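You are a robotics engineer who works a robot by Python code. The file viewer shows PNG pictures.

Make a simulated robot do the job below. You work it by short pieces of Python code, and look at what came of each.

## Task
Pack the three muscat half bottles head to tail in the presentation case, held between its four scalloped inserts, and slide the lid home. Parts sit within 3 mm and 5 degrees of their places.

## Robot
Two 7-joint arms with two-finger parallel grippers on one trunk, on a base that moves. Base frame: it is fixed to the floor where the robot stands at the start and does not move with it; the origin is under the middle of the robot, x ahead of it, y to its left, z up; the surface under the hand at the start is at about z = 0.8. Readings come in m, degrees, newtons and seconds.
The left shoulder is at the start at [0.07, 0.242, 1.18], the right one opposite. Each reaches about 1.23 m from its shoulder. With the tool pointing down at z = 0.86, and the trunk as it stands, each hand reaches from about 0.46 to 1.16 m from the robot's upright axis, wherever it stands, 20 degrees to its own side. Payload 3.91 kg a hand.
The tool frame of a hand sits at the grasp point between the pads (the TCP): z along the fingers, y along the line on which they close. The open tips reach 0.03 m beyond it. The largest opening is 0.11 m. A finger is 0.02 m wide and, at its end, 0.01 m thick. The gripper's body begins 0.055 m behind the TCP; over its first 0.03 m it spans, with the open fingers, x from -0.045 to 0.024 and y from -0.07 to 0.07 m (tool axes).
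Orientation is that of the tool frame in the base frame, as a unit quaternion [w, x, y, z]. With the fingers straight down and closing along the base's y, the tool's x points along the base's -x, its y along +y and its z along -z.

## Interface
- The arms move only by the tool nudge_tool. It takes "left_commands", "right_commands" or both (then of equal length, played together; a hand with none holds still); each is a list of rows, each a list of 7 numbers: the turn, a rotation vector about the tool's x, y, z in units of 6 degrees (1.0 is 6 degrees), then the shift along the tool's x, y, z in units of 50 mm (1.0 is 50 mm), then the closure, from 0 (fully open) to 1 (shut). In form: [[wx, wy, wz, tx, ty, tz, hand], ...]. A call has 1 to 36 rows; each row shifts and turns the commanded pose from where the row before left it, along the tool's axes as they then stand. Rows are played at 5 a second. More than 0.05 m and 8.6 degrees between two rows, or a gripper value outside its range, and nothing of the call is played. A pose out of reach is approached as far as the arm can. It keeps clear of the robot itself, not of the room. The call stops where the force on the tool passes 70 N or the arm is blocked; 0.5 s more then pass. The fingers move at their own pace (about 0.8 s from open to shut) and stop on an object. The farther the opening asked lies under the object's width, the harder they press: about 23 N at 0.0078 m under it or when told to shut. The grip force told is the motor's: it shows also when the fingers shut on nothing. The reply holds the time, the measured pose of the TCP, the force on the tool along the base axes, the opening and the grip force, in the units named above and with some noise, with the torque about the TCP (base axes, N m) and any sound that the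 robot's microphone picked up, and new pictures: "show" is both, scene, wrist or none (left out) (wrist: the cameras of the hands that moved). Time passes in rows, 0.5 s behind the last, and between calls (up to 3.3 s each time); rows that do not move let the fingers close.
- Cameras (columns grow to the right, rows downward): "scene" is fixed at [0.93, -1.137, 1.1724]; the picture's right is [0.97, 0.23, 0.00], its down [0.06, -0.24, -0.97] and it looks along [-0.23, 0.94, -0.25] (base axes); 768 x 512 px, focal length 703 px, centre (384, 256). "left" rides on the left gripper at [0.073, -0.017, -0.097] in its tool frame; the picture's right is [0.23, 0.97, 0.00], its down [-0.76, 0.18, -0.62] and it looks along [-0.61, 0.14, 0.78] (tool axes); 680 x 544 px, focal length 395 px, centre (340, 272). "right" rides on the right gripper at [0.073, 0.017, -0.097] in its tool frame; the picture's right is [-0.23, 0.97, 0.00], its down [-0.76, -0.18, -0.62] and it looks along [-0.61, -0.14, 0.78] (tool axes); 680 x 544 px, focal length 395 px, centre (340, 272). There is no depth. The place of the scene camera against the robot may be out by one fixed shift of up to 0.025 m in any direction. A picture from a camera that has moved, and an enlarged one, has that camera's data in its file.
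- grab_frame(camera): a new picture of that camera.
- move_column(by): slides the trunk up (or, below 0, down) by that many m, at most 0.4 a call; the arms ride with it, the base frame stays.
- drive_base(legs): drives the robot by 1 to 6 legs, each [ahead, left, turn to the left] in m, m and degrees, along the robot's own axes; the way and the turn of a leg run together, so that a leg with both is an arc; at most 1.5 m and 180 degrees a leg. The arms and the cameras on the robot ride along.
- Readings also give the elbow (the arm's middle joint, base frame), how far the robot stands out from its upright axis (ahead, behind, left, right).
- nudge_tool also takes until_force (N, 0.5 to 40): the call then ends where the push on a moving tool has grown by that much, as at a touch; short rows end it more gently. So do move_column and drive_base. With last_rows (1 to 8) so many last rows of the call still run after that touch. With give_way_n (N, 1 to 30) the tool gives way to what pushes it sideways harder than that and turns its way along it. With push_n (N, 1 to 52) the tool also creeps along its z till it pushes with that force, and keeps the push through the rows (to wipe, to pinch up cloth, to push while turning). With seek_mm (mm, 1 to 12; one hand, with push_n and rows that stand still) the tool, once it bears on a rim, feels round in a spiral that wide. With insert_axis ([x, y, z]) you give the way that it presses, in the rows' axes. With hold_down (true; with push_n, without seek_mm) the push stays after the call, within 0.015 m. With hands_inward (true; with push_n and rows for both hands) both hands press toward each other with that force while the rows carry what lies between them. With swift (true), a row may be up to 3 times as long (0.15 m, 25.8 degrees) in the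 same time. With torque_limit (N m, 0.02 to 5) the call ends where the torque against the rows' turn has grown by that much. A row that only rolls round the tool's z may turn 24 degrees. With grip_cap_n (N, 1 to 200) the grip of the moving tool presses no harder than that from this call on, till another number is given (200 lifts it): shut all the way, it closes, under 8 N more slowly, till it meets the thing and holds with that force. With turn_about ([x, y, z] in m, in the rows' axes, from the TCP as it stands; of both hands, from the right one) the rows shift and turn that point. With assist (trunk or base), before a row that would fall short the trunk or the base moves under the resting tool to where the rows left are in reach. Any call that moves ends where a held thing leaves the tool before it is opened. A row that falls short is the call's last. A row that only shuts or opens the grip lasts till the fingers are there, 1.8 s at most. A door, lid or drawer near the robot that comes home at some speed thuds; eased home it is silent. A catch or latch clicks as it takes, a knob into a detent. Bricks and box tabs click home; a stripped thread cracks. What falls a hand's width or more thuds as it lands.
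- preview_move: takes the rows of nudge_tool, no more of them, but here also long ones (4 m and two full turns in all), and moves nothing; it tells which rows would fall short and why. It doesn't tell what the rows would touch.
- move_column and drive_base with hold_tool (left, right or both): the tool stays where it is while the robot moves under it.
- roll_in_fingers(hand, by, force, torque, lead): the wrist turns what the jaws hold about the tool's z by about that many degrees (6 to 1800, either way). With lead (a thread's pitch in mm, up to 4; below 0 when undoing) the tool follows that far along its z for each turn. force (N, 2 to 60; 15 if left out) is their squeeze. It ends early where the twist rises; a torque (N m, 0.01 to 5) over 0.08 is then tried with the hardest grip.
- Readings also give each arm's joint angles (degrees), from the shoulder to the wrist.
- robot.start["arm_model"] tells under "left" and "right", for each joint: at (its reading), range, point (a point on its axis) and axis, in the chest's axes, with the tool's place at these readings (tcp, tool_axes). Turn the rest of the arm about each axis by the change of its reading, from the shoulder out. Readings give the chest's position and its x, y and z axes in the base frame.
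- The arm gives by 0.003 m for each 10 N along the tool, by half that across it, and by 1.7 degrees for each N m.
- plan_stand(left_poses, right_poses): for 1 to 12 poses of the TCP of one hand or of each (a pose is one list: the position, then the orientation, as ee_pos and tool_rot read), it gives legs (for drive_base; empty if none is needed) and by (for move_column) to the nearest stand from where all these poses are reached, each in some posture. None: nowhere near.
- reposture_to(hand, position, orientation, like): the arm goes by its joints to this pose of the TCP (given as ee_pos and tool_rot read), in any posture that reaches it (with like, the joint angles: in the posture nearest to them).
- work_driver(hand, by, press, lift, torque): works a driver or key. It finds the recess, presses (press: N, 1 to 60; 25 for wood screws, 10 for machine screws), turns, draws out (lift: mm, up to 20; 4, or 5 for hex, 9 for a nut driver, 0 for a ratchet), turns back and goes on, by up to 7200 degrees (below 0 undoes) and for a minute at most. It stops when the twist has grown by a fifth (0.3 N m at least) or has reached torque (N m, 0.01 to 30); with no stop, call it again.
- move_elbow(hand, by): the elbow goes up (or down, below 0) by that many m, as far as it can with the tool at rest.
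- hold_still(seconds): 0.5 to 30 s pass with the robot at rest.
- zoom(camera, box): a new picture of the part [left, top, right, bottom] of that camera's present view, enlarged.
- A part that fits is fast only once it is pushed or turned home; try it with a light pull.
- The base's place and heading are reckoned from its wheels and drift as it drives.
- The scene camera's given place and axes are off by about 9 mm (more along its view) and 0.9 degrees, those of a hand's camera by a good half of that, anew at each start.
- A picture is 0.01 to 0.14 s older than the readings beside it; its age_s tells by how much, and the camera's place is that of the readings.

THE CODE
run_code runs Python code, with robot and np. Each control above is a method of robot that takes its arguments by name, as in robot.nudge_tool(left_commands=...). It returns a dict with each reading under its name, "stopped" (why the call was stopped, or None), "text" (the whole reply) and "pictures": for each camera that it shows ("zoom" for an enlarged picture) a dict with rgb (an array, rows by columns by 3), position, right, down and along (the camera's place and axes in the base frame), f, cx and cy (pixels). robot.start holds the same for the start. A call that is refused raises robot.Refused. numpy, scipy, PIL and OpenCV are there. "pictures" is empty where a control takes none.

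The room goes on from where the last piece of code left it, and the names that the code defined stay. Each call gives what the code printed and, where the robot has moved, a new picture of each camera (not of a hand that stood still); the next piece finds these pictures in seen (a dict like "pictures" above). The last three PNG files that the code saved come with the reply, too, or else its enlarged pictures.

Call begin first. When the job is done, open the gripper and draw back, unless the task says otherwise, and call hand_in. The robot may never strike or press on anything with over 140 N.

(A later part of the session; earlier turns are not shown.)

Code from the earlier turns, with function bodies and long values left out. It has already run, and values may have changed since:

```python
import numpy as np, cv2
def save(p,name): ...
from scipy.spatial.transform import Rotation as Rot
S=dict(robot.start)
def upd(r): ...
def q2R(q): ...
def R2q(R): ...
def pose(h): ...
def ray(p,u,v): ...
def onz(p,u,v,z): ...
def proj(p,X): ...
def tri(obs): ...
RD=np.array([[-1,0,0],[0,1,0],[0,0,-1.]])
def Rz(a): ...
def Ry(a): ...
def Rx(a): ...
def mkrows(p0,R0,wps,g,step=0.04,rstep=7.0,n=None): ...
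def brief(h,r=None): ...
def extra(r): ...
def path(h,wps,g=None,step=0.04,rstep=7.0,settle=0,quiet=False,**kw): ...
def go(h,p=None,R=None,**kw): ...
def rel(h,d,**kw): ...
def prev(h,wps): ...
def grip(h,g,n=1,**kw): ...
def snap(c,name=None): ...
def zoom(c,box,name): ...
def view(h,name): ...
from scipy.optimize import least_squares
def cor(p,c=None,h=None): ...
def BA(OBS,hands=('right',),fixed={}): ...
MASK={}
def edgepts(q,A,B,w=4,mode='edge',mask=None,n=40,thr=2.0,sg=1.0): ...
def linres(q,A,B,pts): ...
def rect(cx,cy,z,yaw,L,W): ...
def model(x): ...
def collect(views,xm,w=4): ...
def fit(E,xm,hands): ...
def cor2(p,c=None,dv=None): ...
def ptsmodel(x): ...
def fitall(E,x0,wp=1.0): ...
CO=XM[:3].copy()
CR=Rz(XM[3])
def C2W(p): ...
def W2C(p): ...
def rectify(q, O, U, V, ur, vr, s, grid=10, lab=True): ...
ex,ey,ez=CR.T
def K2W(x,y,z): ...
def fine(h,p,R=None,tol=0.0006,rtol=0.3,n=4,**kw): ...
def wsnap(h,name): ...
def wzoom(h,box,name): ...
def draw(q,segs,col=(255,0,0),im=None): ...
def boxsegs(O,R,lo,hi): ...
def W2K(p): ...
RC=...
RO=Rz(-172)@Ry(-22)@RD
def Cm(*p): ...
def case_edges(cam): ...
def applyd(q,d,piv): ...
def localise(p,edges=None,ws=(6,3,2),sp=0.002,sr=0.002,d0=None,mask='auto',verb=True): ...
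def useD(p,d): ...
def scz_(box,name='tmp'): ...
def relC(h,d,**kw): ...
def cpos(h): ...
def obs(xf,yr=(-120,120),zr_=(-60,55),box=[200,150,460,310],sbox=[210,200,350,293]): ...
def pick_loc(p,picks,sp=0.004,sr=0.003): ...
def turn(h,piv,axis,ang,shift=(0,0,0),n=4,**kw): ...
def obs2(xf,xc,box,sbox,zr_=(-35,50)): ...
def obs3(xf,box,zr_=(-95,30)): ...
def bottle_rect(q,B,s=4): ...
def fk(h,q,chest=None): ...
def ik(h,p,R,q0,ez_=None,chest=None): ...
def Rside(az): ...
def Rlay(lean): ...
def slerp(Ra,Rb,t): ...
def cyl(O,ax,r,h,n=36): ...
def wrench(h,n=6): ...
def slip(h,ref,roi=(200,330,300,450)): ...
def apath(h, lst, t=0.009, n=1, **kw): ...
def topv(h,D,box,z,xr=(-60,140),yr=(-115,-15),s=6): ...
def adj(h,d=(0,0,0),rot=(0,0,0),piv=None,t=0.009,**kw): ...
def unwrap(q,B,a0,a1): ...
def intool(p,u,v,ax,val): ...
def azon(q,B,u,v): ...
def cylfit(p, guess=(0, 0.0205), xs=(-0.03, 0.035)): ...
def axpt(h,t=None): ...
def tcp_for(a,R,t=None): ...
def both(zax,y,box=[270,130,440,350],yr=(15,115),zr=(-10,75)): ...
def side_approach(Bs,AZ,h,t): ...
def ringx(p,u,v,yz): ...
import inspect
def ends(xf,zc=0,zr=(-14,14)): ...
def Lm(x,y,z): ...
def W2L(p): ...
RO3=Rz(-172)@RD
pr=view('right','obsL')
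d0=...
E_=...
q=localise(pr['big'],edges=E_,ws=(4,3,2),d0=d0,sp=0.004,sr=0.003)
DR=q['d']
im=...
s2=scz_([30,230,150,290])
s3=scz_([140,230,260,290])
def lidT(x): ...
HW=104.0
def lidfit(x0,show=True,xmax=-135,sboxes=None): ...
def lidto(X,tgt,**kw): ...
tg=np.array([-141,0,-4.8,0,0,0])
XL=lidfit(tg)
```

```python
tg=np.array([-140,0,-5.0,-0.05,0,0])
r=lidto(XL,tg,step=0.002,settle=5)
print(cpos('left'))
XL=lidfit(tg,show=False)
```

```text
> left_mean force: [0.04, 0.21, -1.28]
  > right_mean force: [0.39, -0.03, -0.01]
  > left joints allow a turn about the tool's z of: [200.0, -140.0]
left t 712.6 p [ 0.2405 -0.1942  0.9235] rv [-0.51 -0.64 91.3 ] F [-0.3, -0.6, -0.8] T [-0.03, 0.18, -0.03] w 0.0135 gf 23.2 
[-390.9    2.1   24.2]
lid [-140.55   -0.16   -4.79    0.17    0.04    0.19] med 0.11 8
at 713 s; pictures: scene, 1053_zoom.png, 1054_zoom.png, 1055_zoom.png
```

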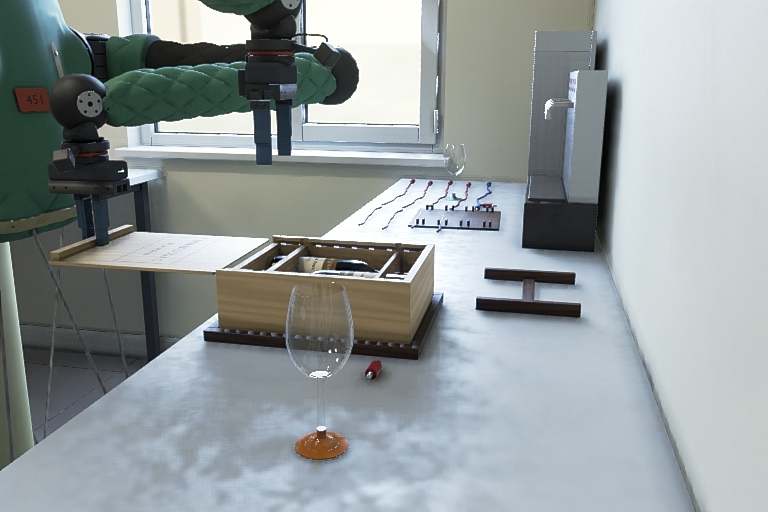

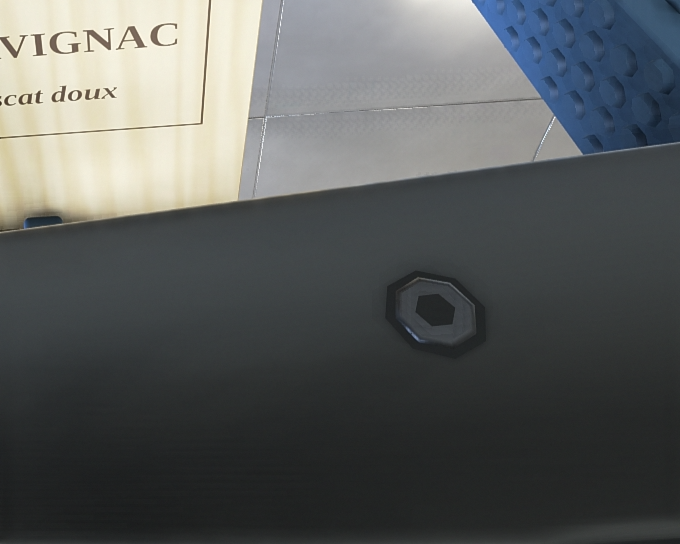

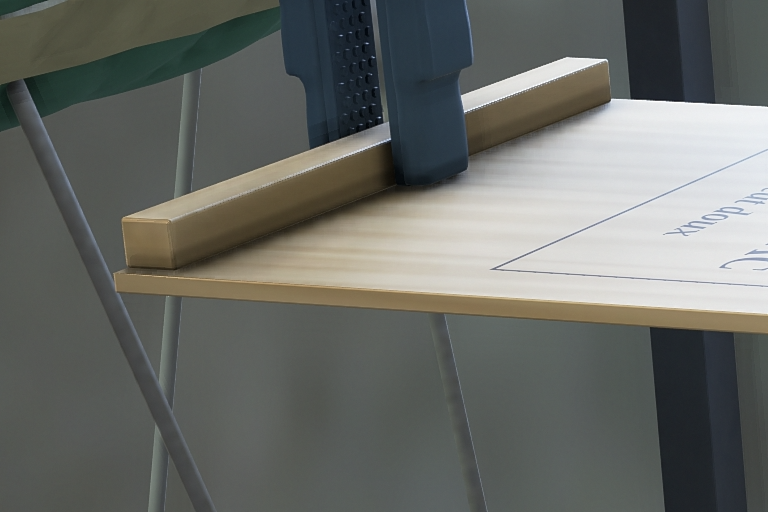

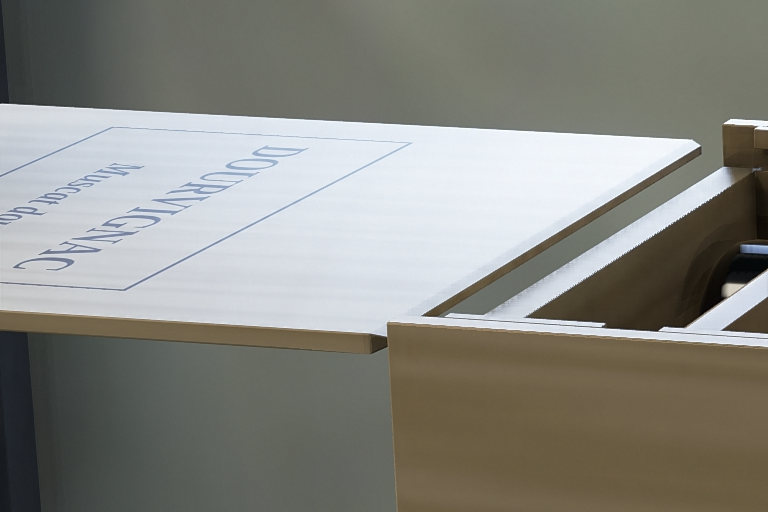

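```python
r=relC('left',[12,0.1,-0.5],step=0.001,until_force=3,settle=4)
print(cpos('left'))
XL=lidfit(XL+np.array([12,0.1,-0.5,0,0,0]),show=False)
s=scz_([245,225,305,265]);save(s,'a.png')
za=wzoom('right',[165,150,225,198],'t1'); zb=wzoom('right',[455,120,515,168],'t2')
save(np.hstack([za['rgb'],zb['rgb']]),'b.png')
```

```text
> left_mean force: [0.18, 0.33, -1.6]
  > right_mean force: [-0.05, 0.09, 0.07]
  > left joints allow a turn about the tool's z of: [200.0, -140.0]
left t 716.7 p [ 0.252  -0.1941  0.9217] rv [-0.51 -0.64 91.3 ] F [0.1, -0.8, -1.5] T [0.02, 0.16, 0.0] w 0.0135 gf 22.6 
[-379.4    2.    22.4]
lid [-128.39    0.14   -6.34    0.19   -0.      0.17] med 0.12 8
at 717 s; pictures: scene, left, a.png, b.png
```

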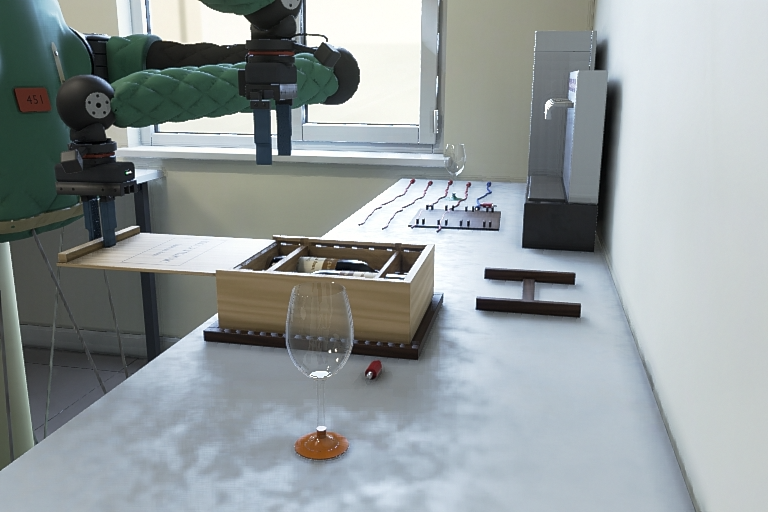

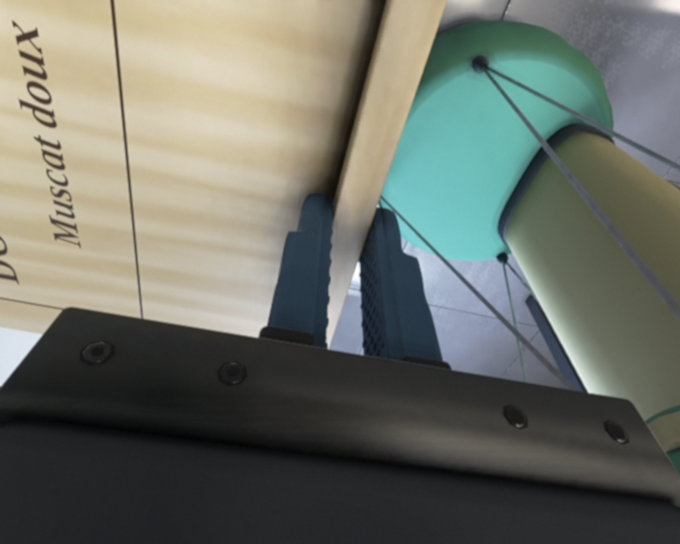

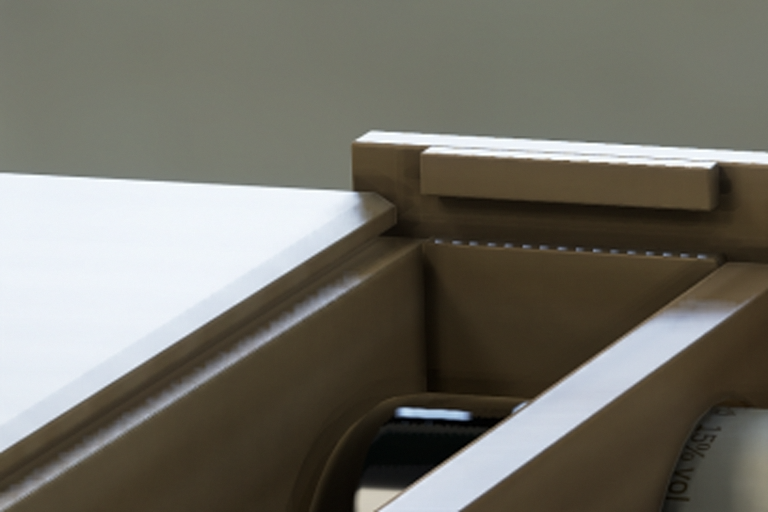

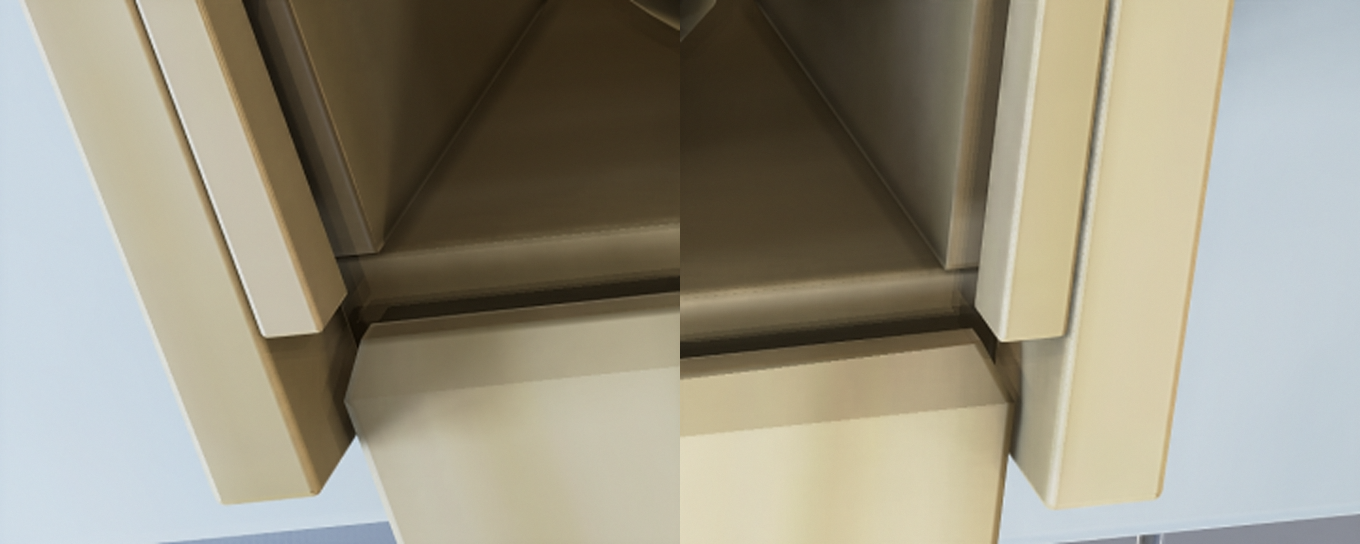

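```python
r=relC('left',[35,0,0.2],step=0.0015,until_force=4,settle=4)
print(cpos('left'))
XL=lidfit(XL+np.array([35,0,0.2,0,0,0]),show=False)
s=scz_([245,225,305,265]);save(s,'a.png')
```

```text
> left_mean force: [0.04, 0.26, -1.49]
  > right_mean force: [0.0, -0.04, -0.09]
  > left joints allow a turn about the tool's z of: [200.0, -140.0]
left t 723.0 p [ 0.2883 -0.1925  0.9212] rv [-0.51 -0.64 91.3 ] F [-0.2, 0.5, -1.5] T [-0.02, 0.16, 0.01] w 0.0135 gf 23.6 
[-343.1    3.1   21.9]
lid [-91.91   0.4   -6.47   0.17   0.1    0.18] med 0.16 8
at 724 s; pictures: scene, left, a.png
```

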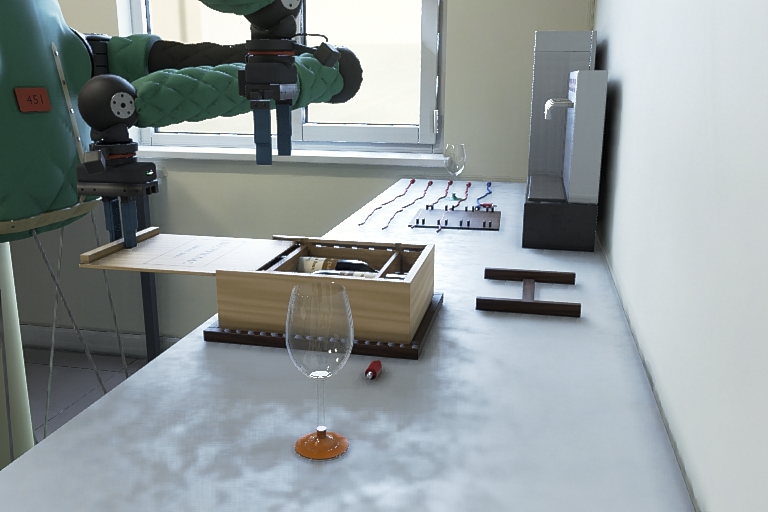

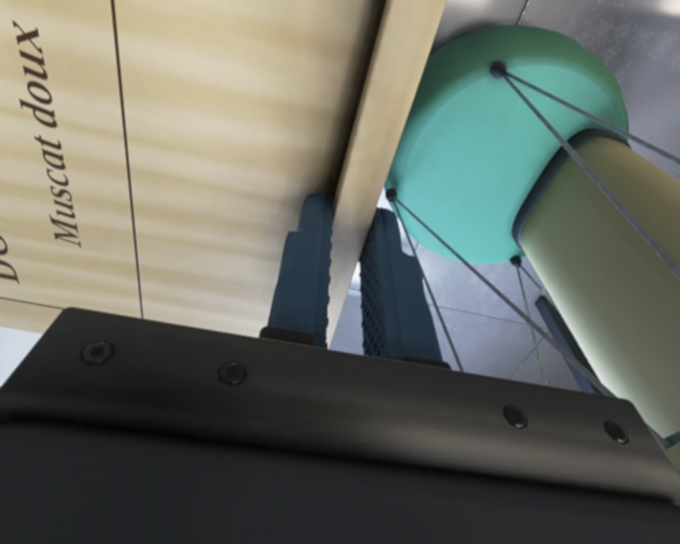

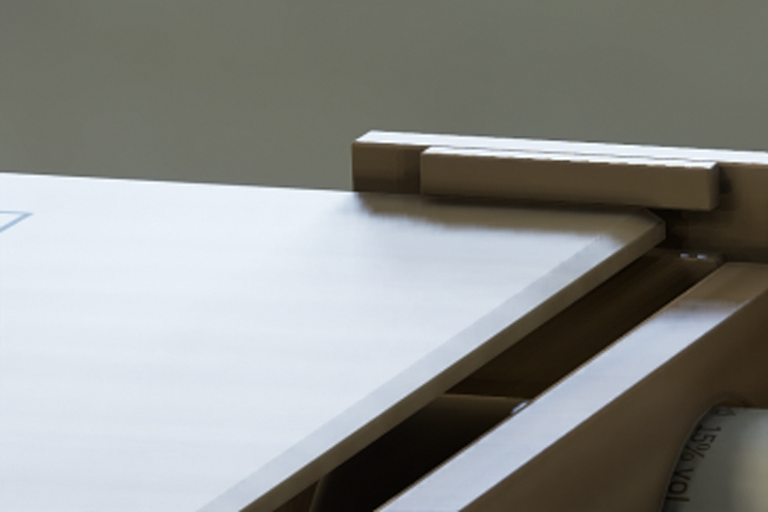

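```python
r=relC('left',[48,-0.2,0.4],step=0.002,until_force=5,settle=3)
print(cpos('left'))
XL=lidfit(XL+np.array([48,0,0.2,0,0,0]),show=False,sboxes=[[90,215,220,302],[150,215,280,302]])
wps=[([0.72,-0.23,1.10],RO3),([0.79,-0.2215,1.08],RO)]
prev('right',wps)
r=path('right',wps,step=0.03,settle=2)
s=scz_([90,200,450,440]);save(s,'a.png')
```

```text
> left_mean force: [-0.24, -0.2, -1.04]
  > right_mean force: [0.05, 0.06, 0.01]
  > left joints allow a turn about the tool's z of: [190.0, -150.0]
left t 729.3 p [ 0.3378 -0.1907  0.924 ] rv [-0.51 -0.64 91.3 ] F [0.8, -0.2, -2.2] T [0.01, 0.16, -0.05] w 0.0135 gf 22.7 
[-293.6    4.1   24.7]
lid [-44.08   0.9   -6.15   0.14   0.18   0.02] med 0.18 8
every row is in reach
  > left_mean force: [-0.25, -0.18, -1.46]
  > right_mean force: [0.0, -0.02, -0.07]
  > right joints allow a turn about the tool's z of: [150.0, -200.0]
right t 733.3 p [ 0.788  -0.2243  1.0784] rv [ -32.23   -2.07 -168.91] F [0.1, 0.0, -0.1] T [0.03, 0.03, -0.02] w 0.1104 gf 0.1
at 733 s; pictures: scene, right, left, a.png
```

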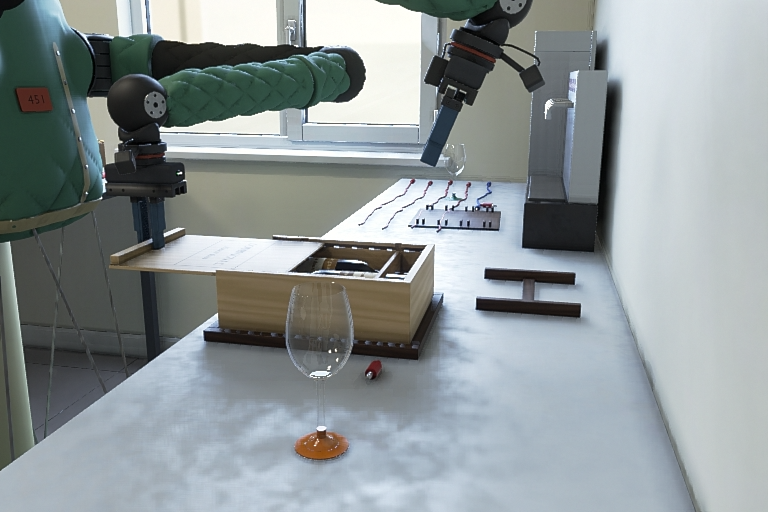

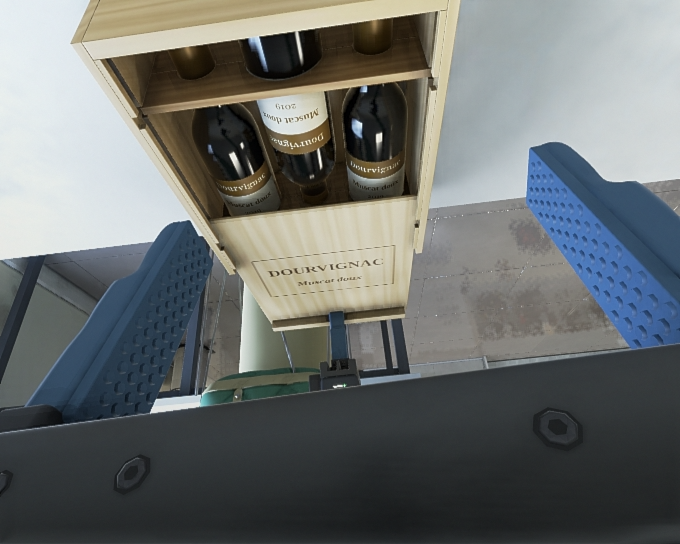

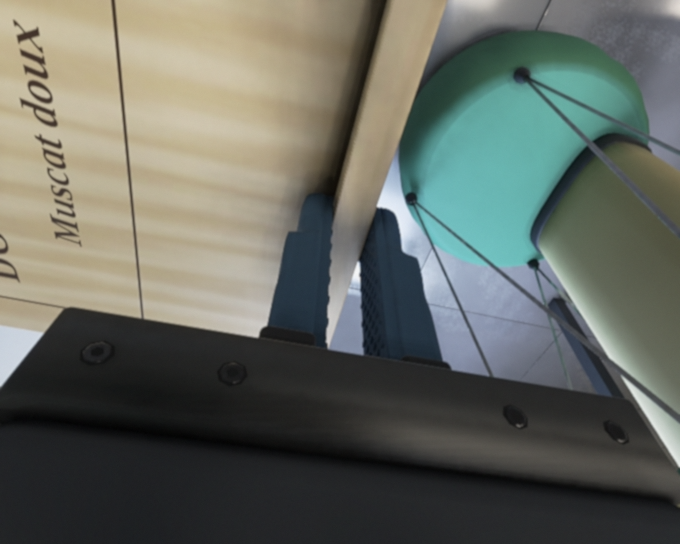

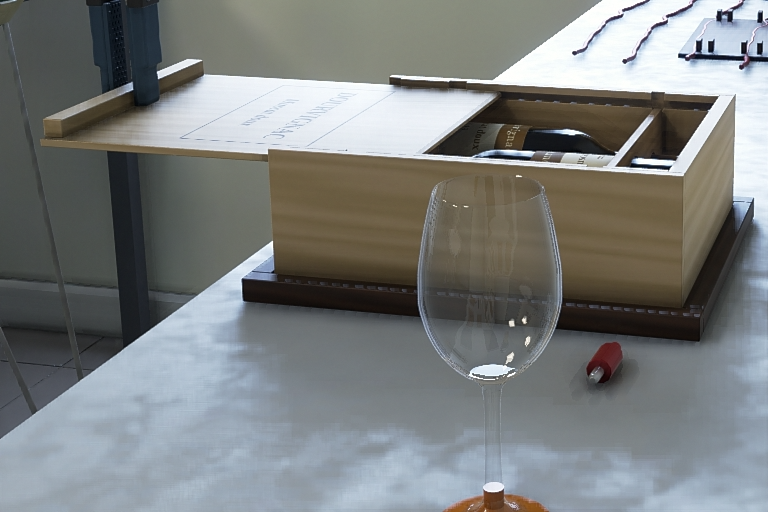

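```python
r=relC('left',[50,-1.0,-0.6],step=0.002,until_force=5,settle=3)
print(cpos('left'))
if not r['stopped']:
    f=np.array(S['left_mean force'])
    r=relC('left',[50,-0.5+0.15*f[1],0.2*(f[2]+1.4)-0.2],step=0.002,until_force=5,settle=3)
    print(cpos('left'))
s=scz_([150,200,450,400]);save(s,'a.png')
```

```text
> left joints allow a turn about the tool's z of: [190.0, -150.0]
  > stopped in row 12 (left hand): the force on the tool changed by as much as was asked; the commanded pose now lies on the row's line, as far along as the tool got
left t 736.3 p [ 0.3558 -0.191   0.9257] rv [-0.38 -0.64 91.13] F [-0.4, -0.7, -1.9] T [-0.02, 0.12, -0.13] w 0.0136 gf 23.7 STOP:stopped in row 12 (left hand): the force on the tool changed by as much as was asked; the commanded pose now lies on the row's line, as far along as the tool got
[-275.6    3.5   26.4]
at 736 s; pictures: scene, left, a.png
```

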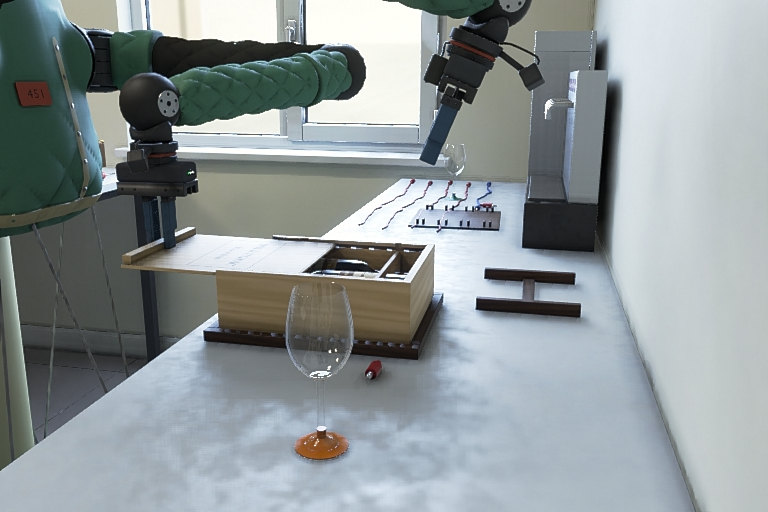

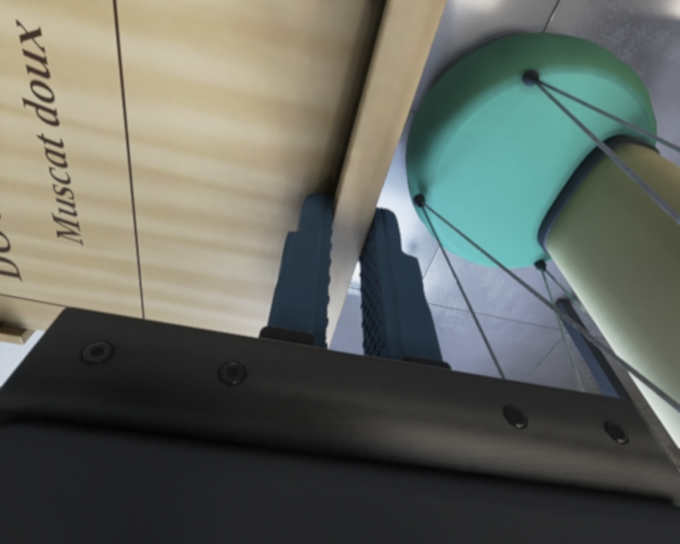

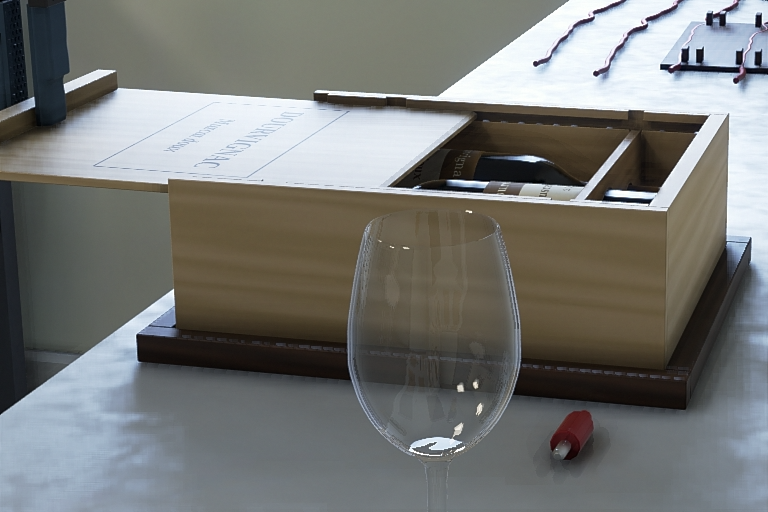

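```python
F,T=wrench('left',4);print(F,T,cpos('left'),S['chest position'])
def side(x0,x1):
    s0=scz_([0,0,768,512]);a=proj(s0,Cm(x0,-104,0));b=proj(s0,Cm(x1,-104,0));w=b[0]-a[0]+16;cy=(a[1]+b[1])/2
    s=scz_([a[0]-8,cy-w/3,b[0]+8,cy+w/3]);save(rectify(s,Cm(0,-104,0),ex,ez,(x0,x1),(-20,12),8,grid=5,lab=True),'a.png')
side(-295,-125)
```

```text
Ftool [ 0.51 -0.45  0.78] Ttool [-0.108  0.033  0.048]
[ 0.475 -0.5   -0.775] [-0.035   0.1075 -0.0475] [-276.2    2.8   26.4] [-0.1097, -0.0017, 1.1855]
at 738 s; pictures: scene, a.png
```

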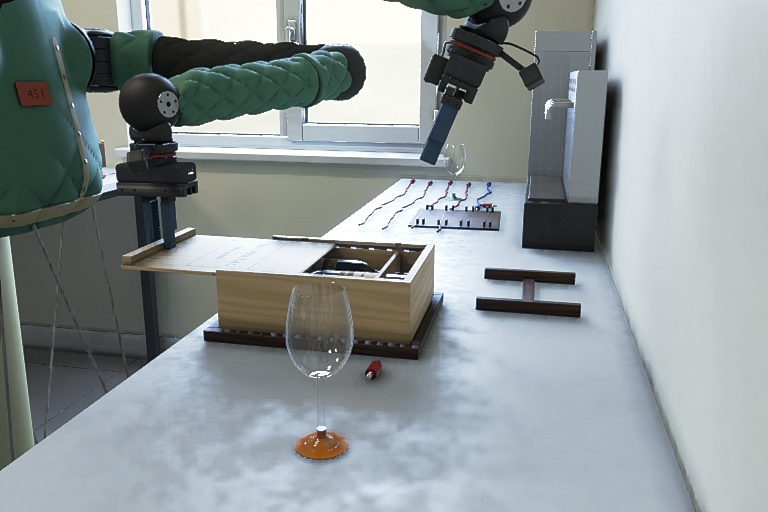

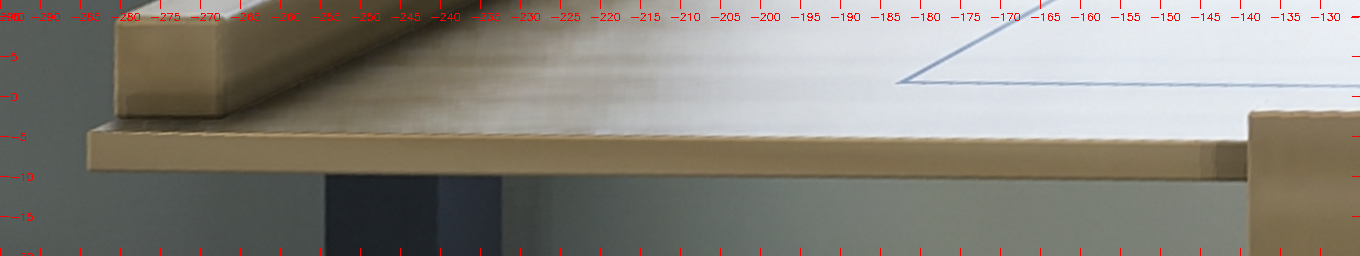

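```python
r=relC('left',[2,-0.3,-1.8],step=0.001,settle=2)
r=relC('left',[45,-0.5,-0.3],step=0.002,until_force=6,settle=3)
print(cpos('left'),S['chest position'])
x=cpos('left')[0];side(int(x-20),-125)
```

```text
> left_mean force: [-0.28, -0.37, -0.4]
  > right_mean force: [-0.47, 0.29, 0.18]
  > left joints allow a turn about the tool's z of: [190.0, -150.0]
left t 739.4 p [ 0.3574 -0.1917  0.9217] rv [-0.51 -0.77 91.29] F [-1.2, 0.3, -0.4] T [-0.08, -0.02, 0.02] w 0.0135 gf 23.2 
  > left_mean force: [0.07, -0.43, -1.22]
  > right_mean force: [0.07, -0.26, -0.24]
  > left joints allow a turn about the tool's z of: [180.0, -160.0]
left t 744.8 p [ 0.4039 -0.1912  0.9232] rv [-0.51 -0.64 91.3 ] F [0.1, 0.7, -1.3] T [-0.02, 0.17, 0.0] w 0.0135 gf 23.3 
[-227.5    2.5   23.9] [-0.1095, -0.0016, 1.1855]
at 745 s; pictures: scene, left, a.png
```

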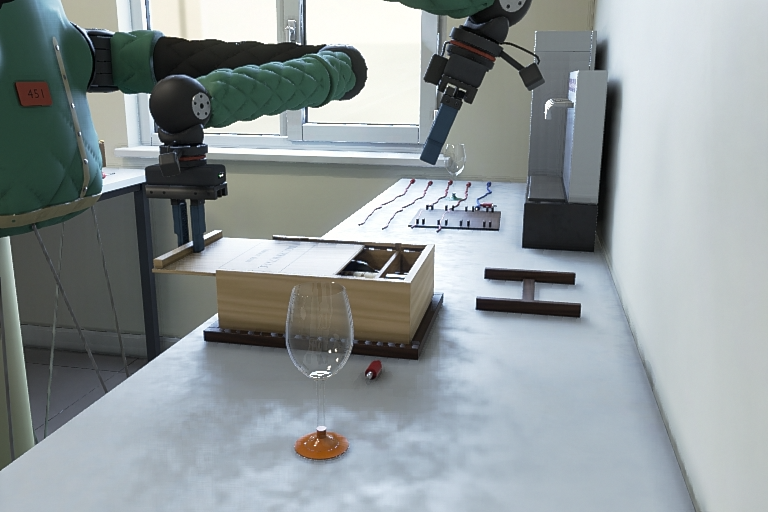

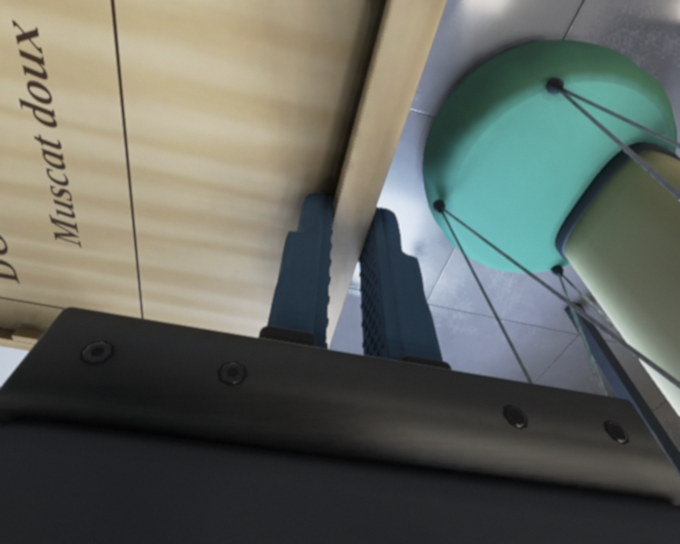

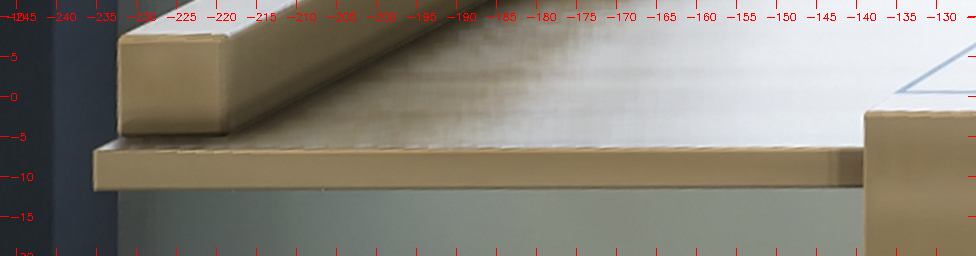

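```python
r=relC('left',[44,-0.4,0],step=0.002,until_force=6,settle=3)
print(cpos('left'))
if not r['stopped']:
    f=np.array(S['left_mean force'])
    r=relC('left',[44,-0.3+0.15*f[1],0.2*(f[2]+1.2)],step=0.0015,until_force=6,settle=3)
    print(cpos('left'))
x=cpos('left')[0];side(int(x-40),-110)
s=scz_([150,200,450,400]);save(s,'b.png')
```

```text
> left_mean force: [-0.06, 0.07, -1.45]
  > right_mean force: [0.41, 0.18, -0.05]
  > left joints allow a turn about the tool's z of: [180.0, -160.0]
left t 750.2 p [ 0.4477 -0.1898  0.9243] rv [-0.51 -0.64 91.3 ] F [0.8, 0.0, -1.4] T [0.03, 0.16, -0.02] w 0.0135 gf 23.3 
[-183.7    3.2   25. ]
  > left_mean force: [0.14, -0.07, -1.6]
  > right_mean force: [0.0, 0.66, -0.06]
  > left joints allow a turn about the tool's z of: [170.0, -170.0]
left t 757.0 p [ 0.4933 -0.1892  0.9245] rv [-0.51 -0.64 91.3 ] F [0.5, 1.1, -1.9] T [0.02, 0.16, -0.02] w 0.0135 gf 23.2 
[-138.1    3.1   25.2]
at 757 s; pictures: scene, left, a.png, b.png
```

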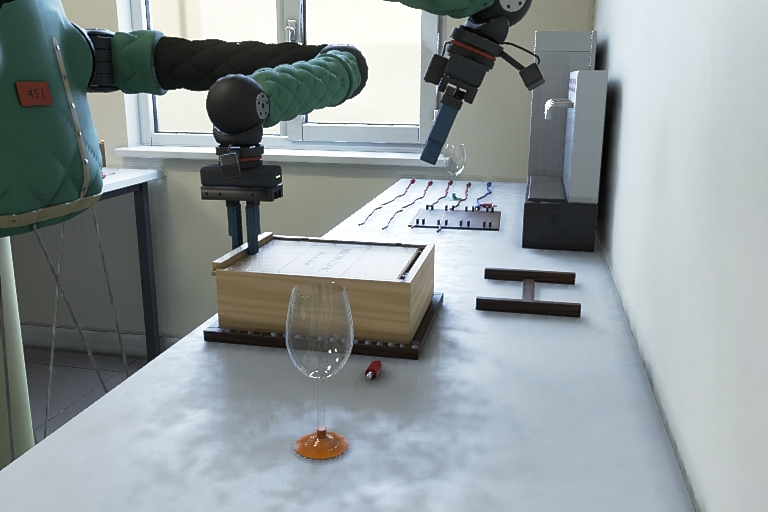

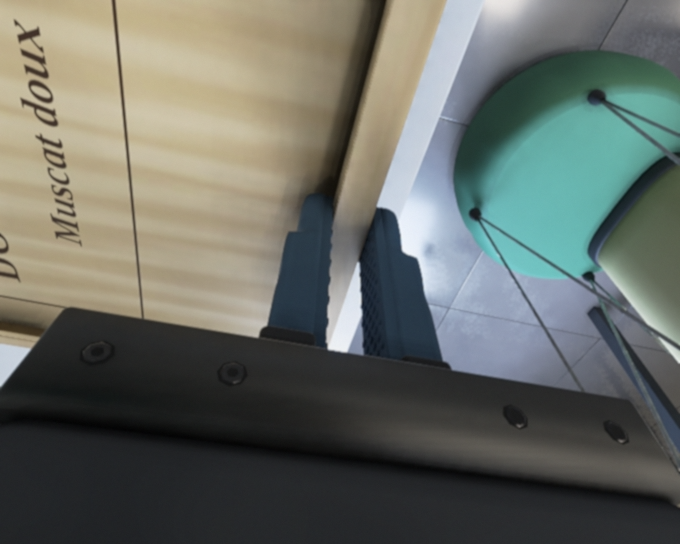

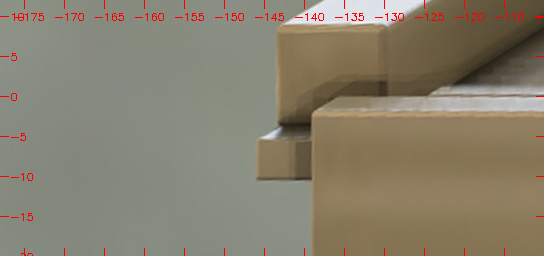

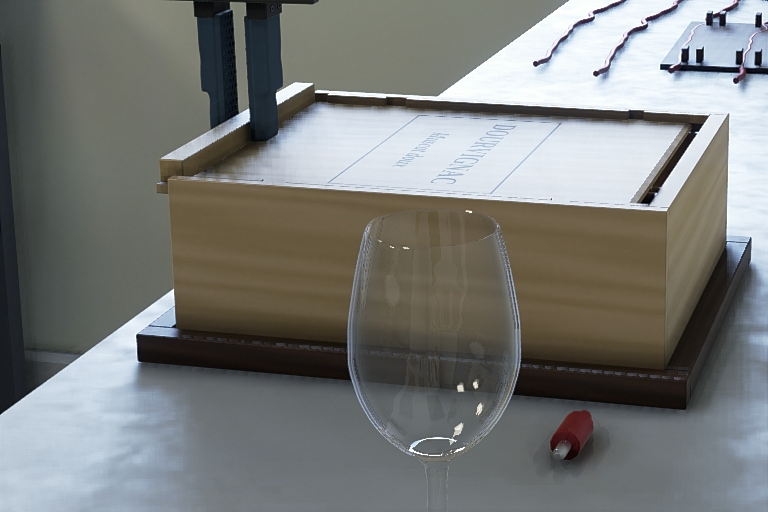

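```python
r=relC('left',[14,0,-0.7],step=0.0007,until_force=7,settle=3)
print(cpos('left'))
F,T=wrench('left',2);print(F,T)
side(-165,-105)
s=scz_([385,232,445,282]);save(s,'b.png')
```

```text
> left joints allow a turn about the tool's z of: [170.0, -170.0]
  > stopped in row 22 (left hand): the force on the tool changed by as much as was asked; the commanded pose now lies on the row's line, as far along as the tool got
left t 761.9 p [ 0.5036 -0.1889  0.9238] rv [-0.38 -0.51 91.13] F [-0.4, -1.0, -1.5] T [-0.01, 0.24, -0.12] w 0.0135 gf 23.1 STOP:stopped in row 22 (left hand): the force on the tool changed by as much as was asked; the commanded pose now lies on the row's line, as far along as the tool got
[-127.7    3.2   24.5]
Ftool [0.39 0.38 1.75] Ttool [-0.185 -0.003  0.075]
[-0.35 -0.4  -1.75] [ 0.     0.185 -0.075]
at 763 s; pictures: scene, left, a.png, b.png
```

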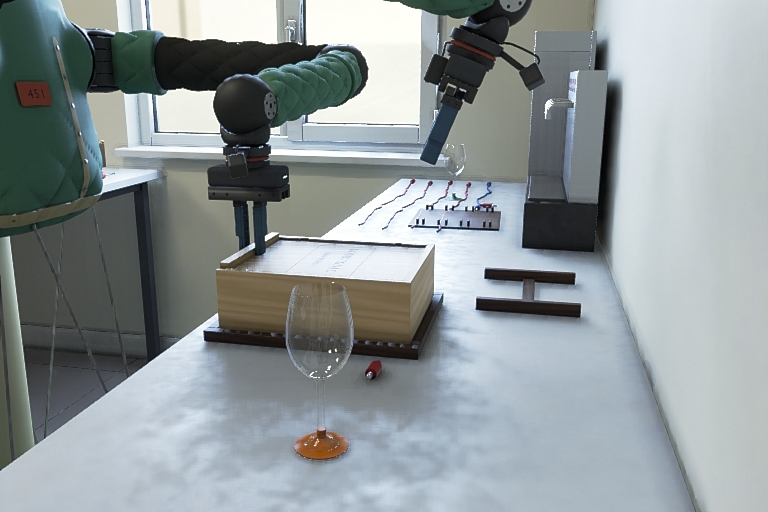

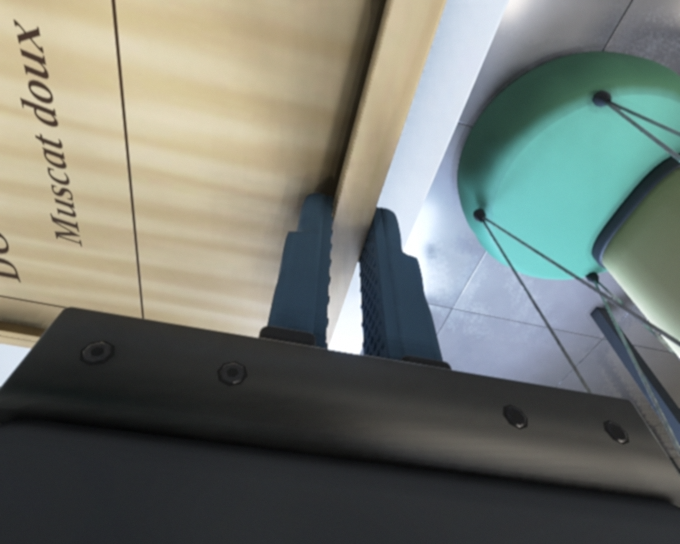

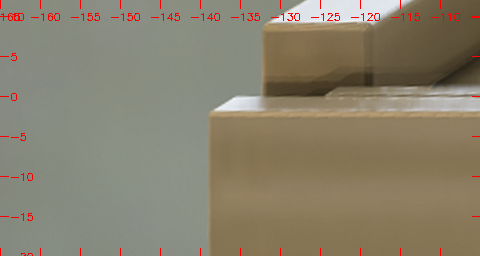

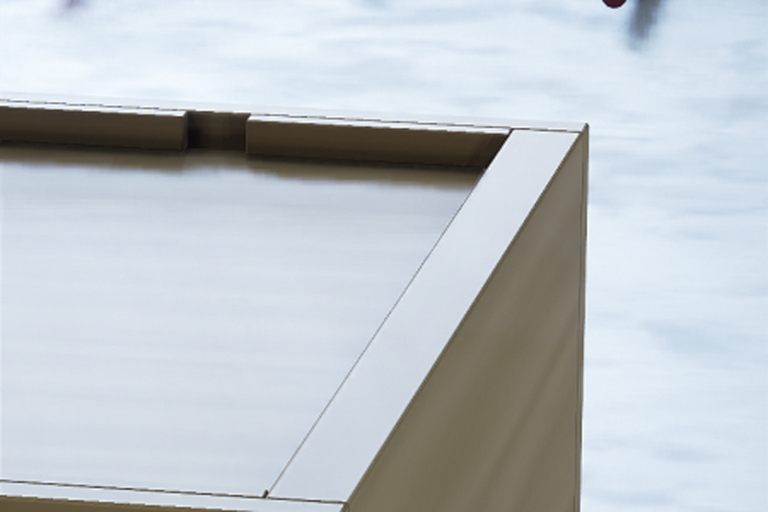

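```python
r=relC('left',[1.2,0,-0.3],step=0.0004,settle=4)
print(cpos('left'))
side(-165,-105)
print(S['left_mean force'])
```

```text
> left_mean force: [-2.86, -1.36, -0.39]
  > right_mean force: [0.06, -0.1, 0.15]
  > left joints allow a turn about the tool's z of: [170.0, -170.0]
left t 764.6 p [ 0.5046 -0.1882  0.9243] rv [-0.51 -0.64 91.13] F [-3.3, -0.9, -0.6] T [0.0, 0.09, -0.02] w 0.0135 gf 23.2 
[-126.7    3.9   25. ]
[-2.86, -1.36, -0.39]
at 765 s; pictures: scene, a.png
```

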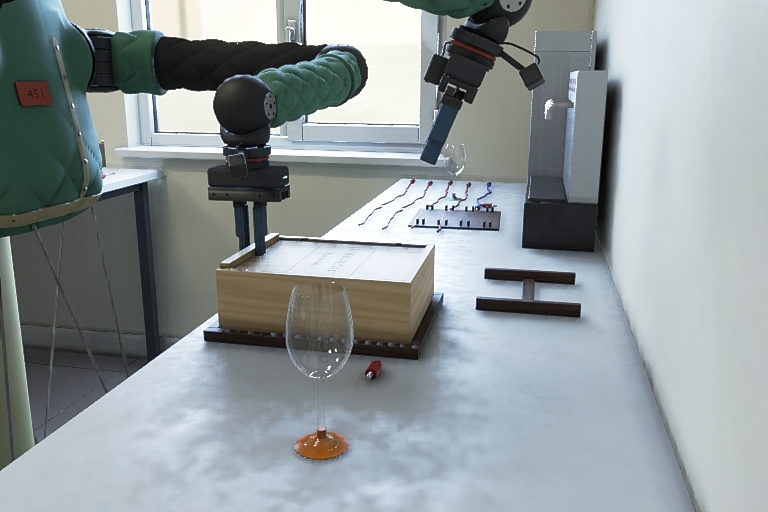

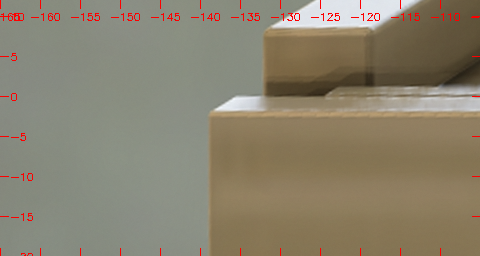

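```python
grip('left',0.72,n=5)
r=relC('left',[0,0,40],step=0.005,until_force=4)
print(r['stopped'])
if not r['stopped']:
    r=path('left',[(Cm(-128,0,150),RC),([0.50,0.10,1.10],Rz(60)@RD)],g=0.0,step=0.03,settle=2)
    r=path('right',[([0.70,-0.21,1.13],RO3),([0.63,-0.205,1.13],RO3)],step=0.03,settle=3)
    pf=view('right','final');save(pf['big'],'a.png')
    s=scz_([190,210,460,390]);save(s,'b.png')
```

```text
> left_mean force: [-0.61, 0.1, 0.1]
  > right_mean force: [-0.11, 0.0, 0.12]
  > left joints allow a turn about the tool's z of: [170.0, -170.0]
left t 766.2 p [ 0.5056 -0.1886  0.9237] rv [-0.51 -0.77 91.13] F [-0.3, -0.5, -0.7] T [-0.01, 0.03, 0.0] w 0.0305 gf 0.1 
  > left joints allow a turn about the tool's z of: [170.0, -170.0]
left t 768.2 p [ 0.5072 -0.1889  0.9644] rv [-0.51 -0.77 91.13] F [-0.2, 0.5, 0.2] T [-0.04, -0.01, 0.0] w 0.0305 gf 0.0 
None
  > left_mean force: [0.03, 0.2, 0.13]
  > right_mean force: [0.0, 0.02, -0.15]
  > left joints allow a turn about the tool's z of: [130.0, -210.0]
left t 772.1 p [0.4994 0.1004 1.0988] rv [-0.24  0.24 60.16] F [-0.2, -1.1, 0.0] T [-0.03, 0.0, -0.01] w 0.1096 gf 0.1 
  > left_mean force: [0.11, 0.33, 0.18]
  > right_mean force: [-0.38, 0.02, -0.17]
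  > right joints allow a turn about the tool's z of: [130.0, -220.0]
right t 774.2 p [ 0.6305 -0.2049  1.1278] rv [  -0.35   -0.17 -172.2 ] F [0.0, 0.2, -0.3] T [-0.01, 0.0, 0.0] w 0.1104 gf 0.1
at 775 s; pictures: scene, right, left, a.png, b.png
```

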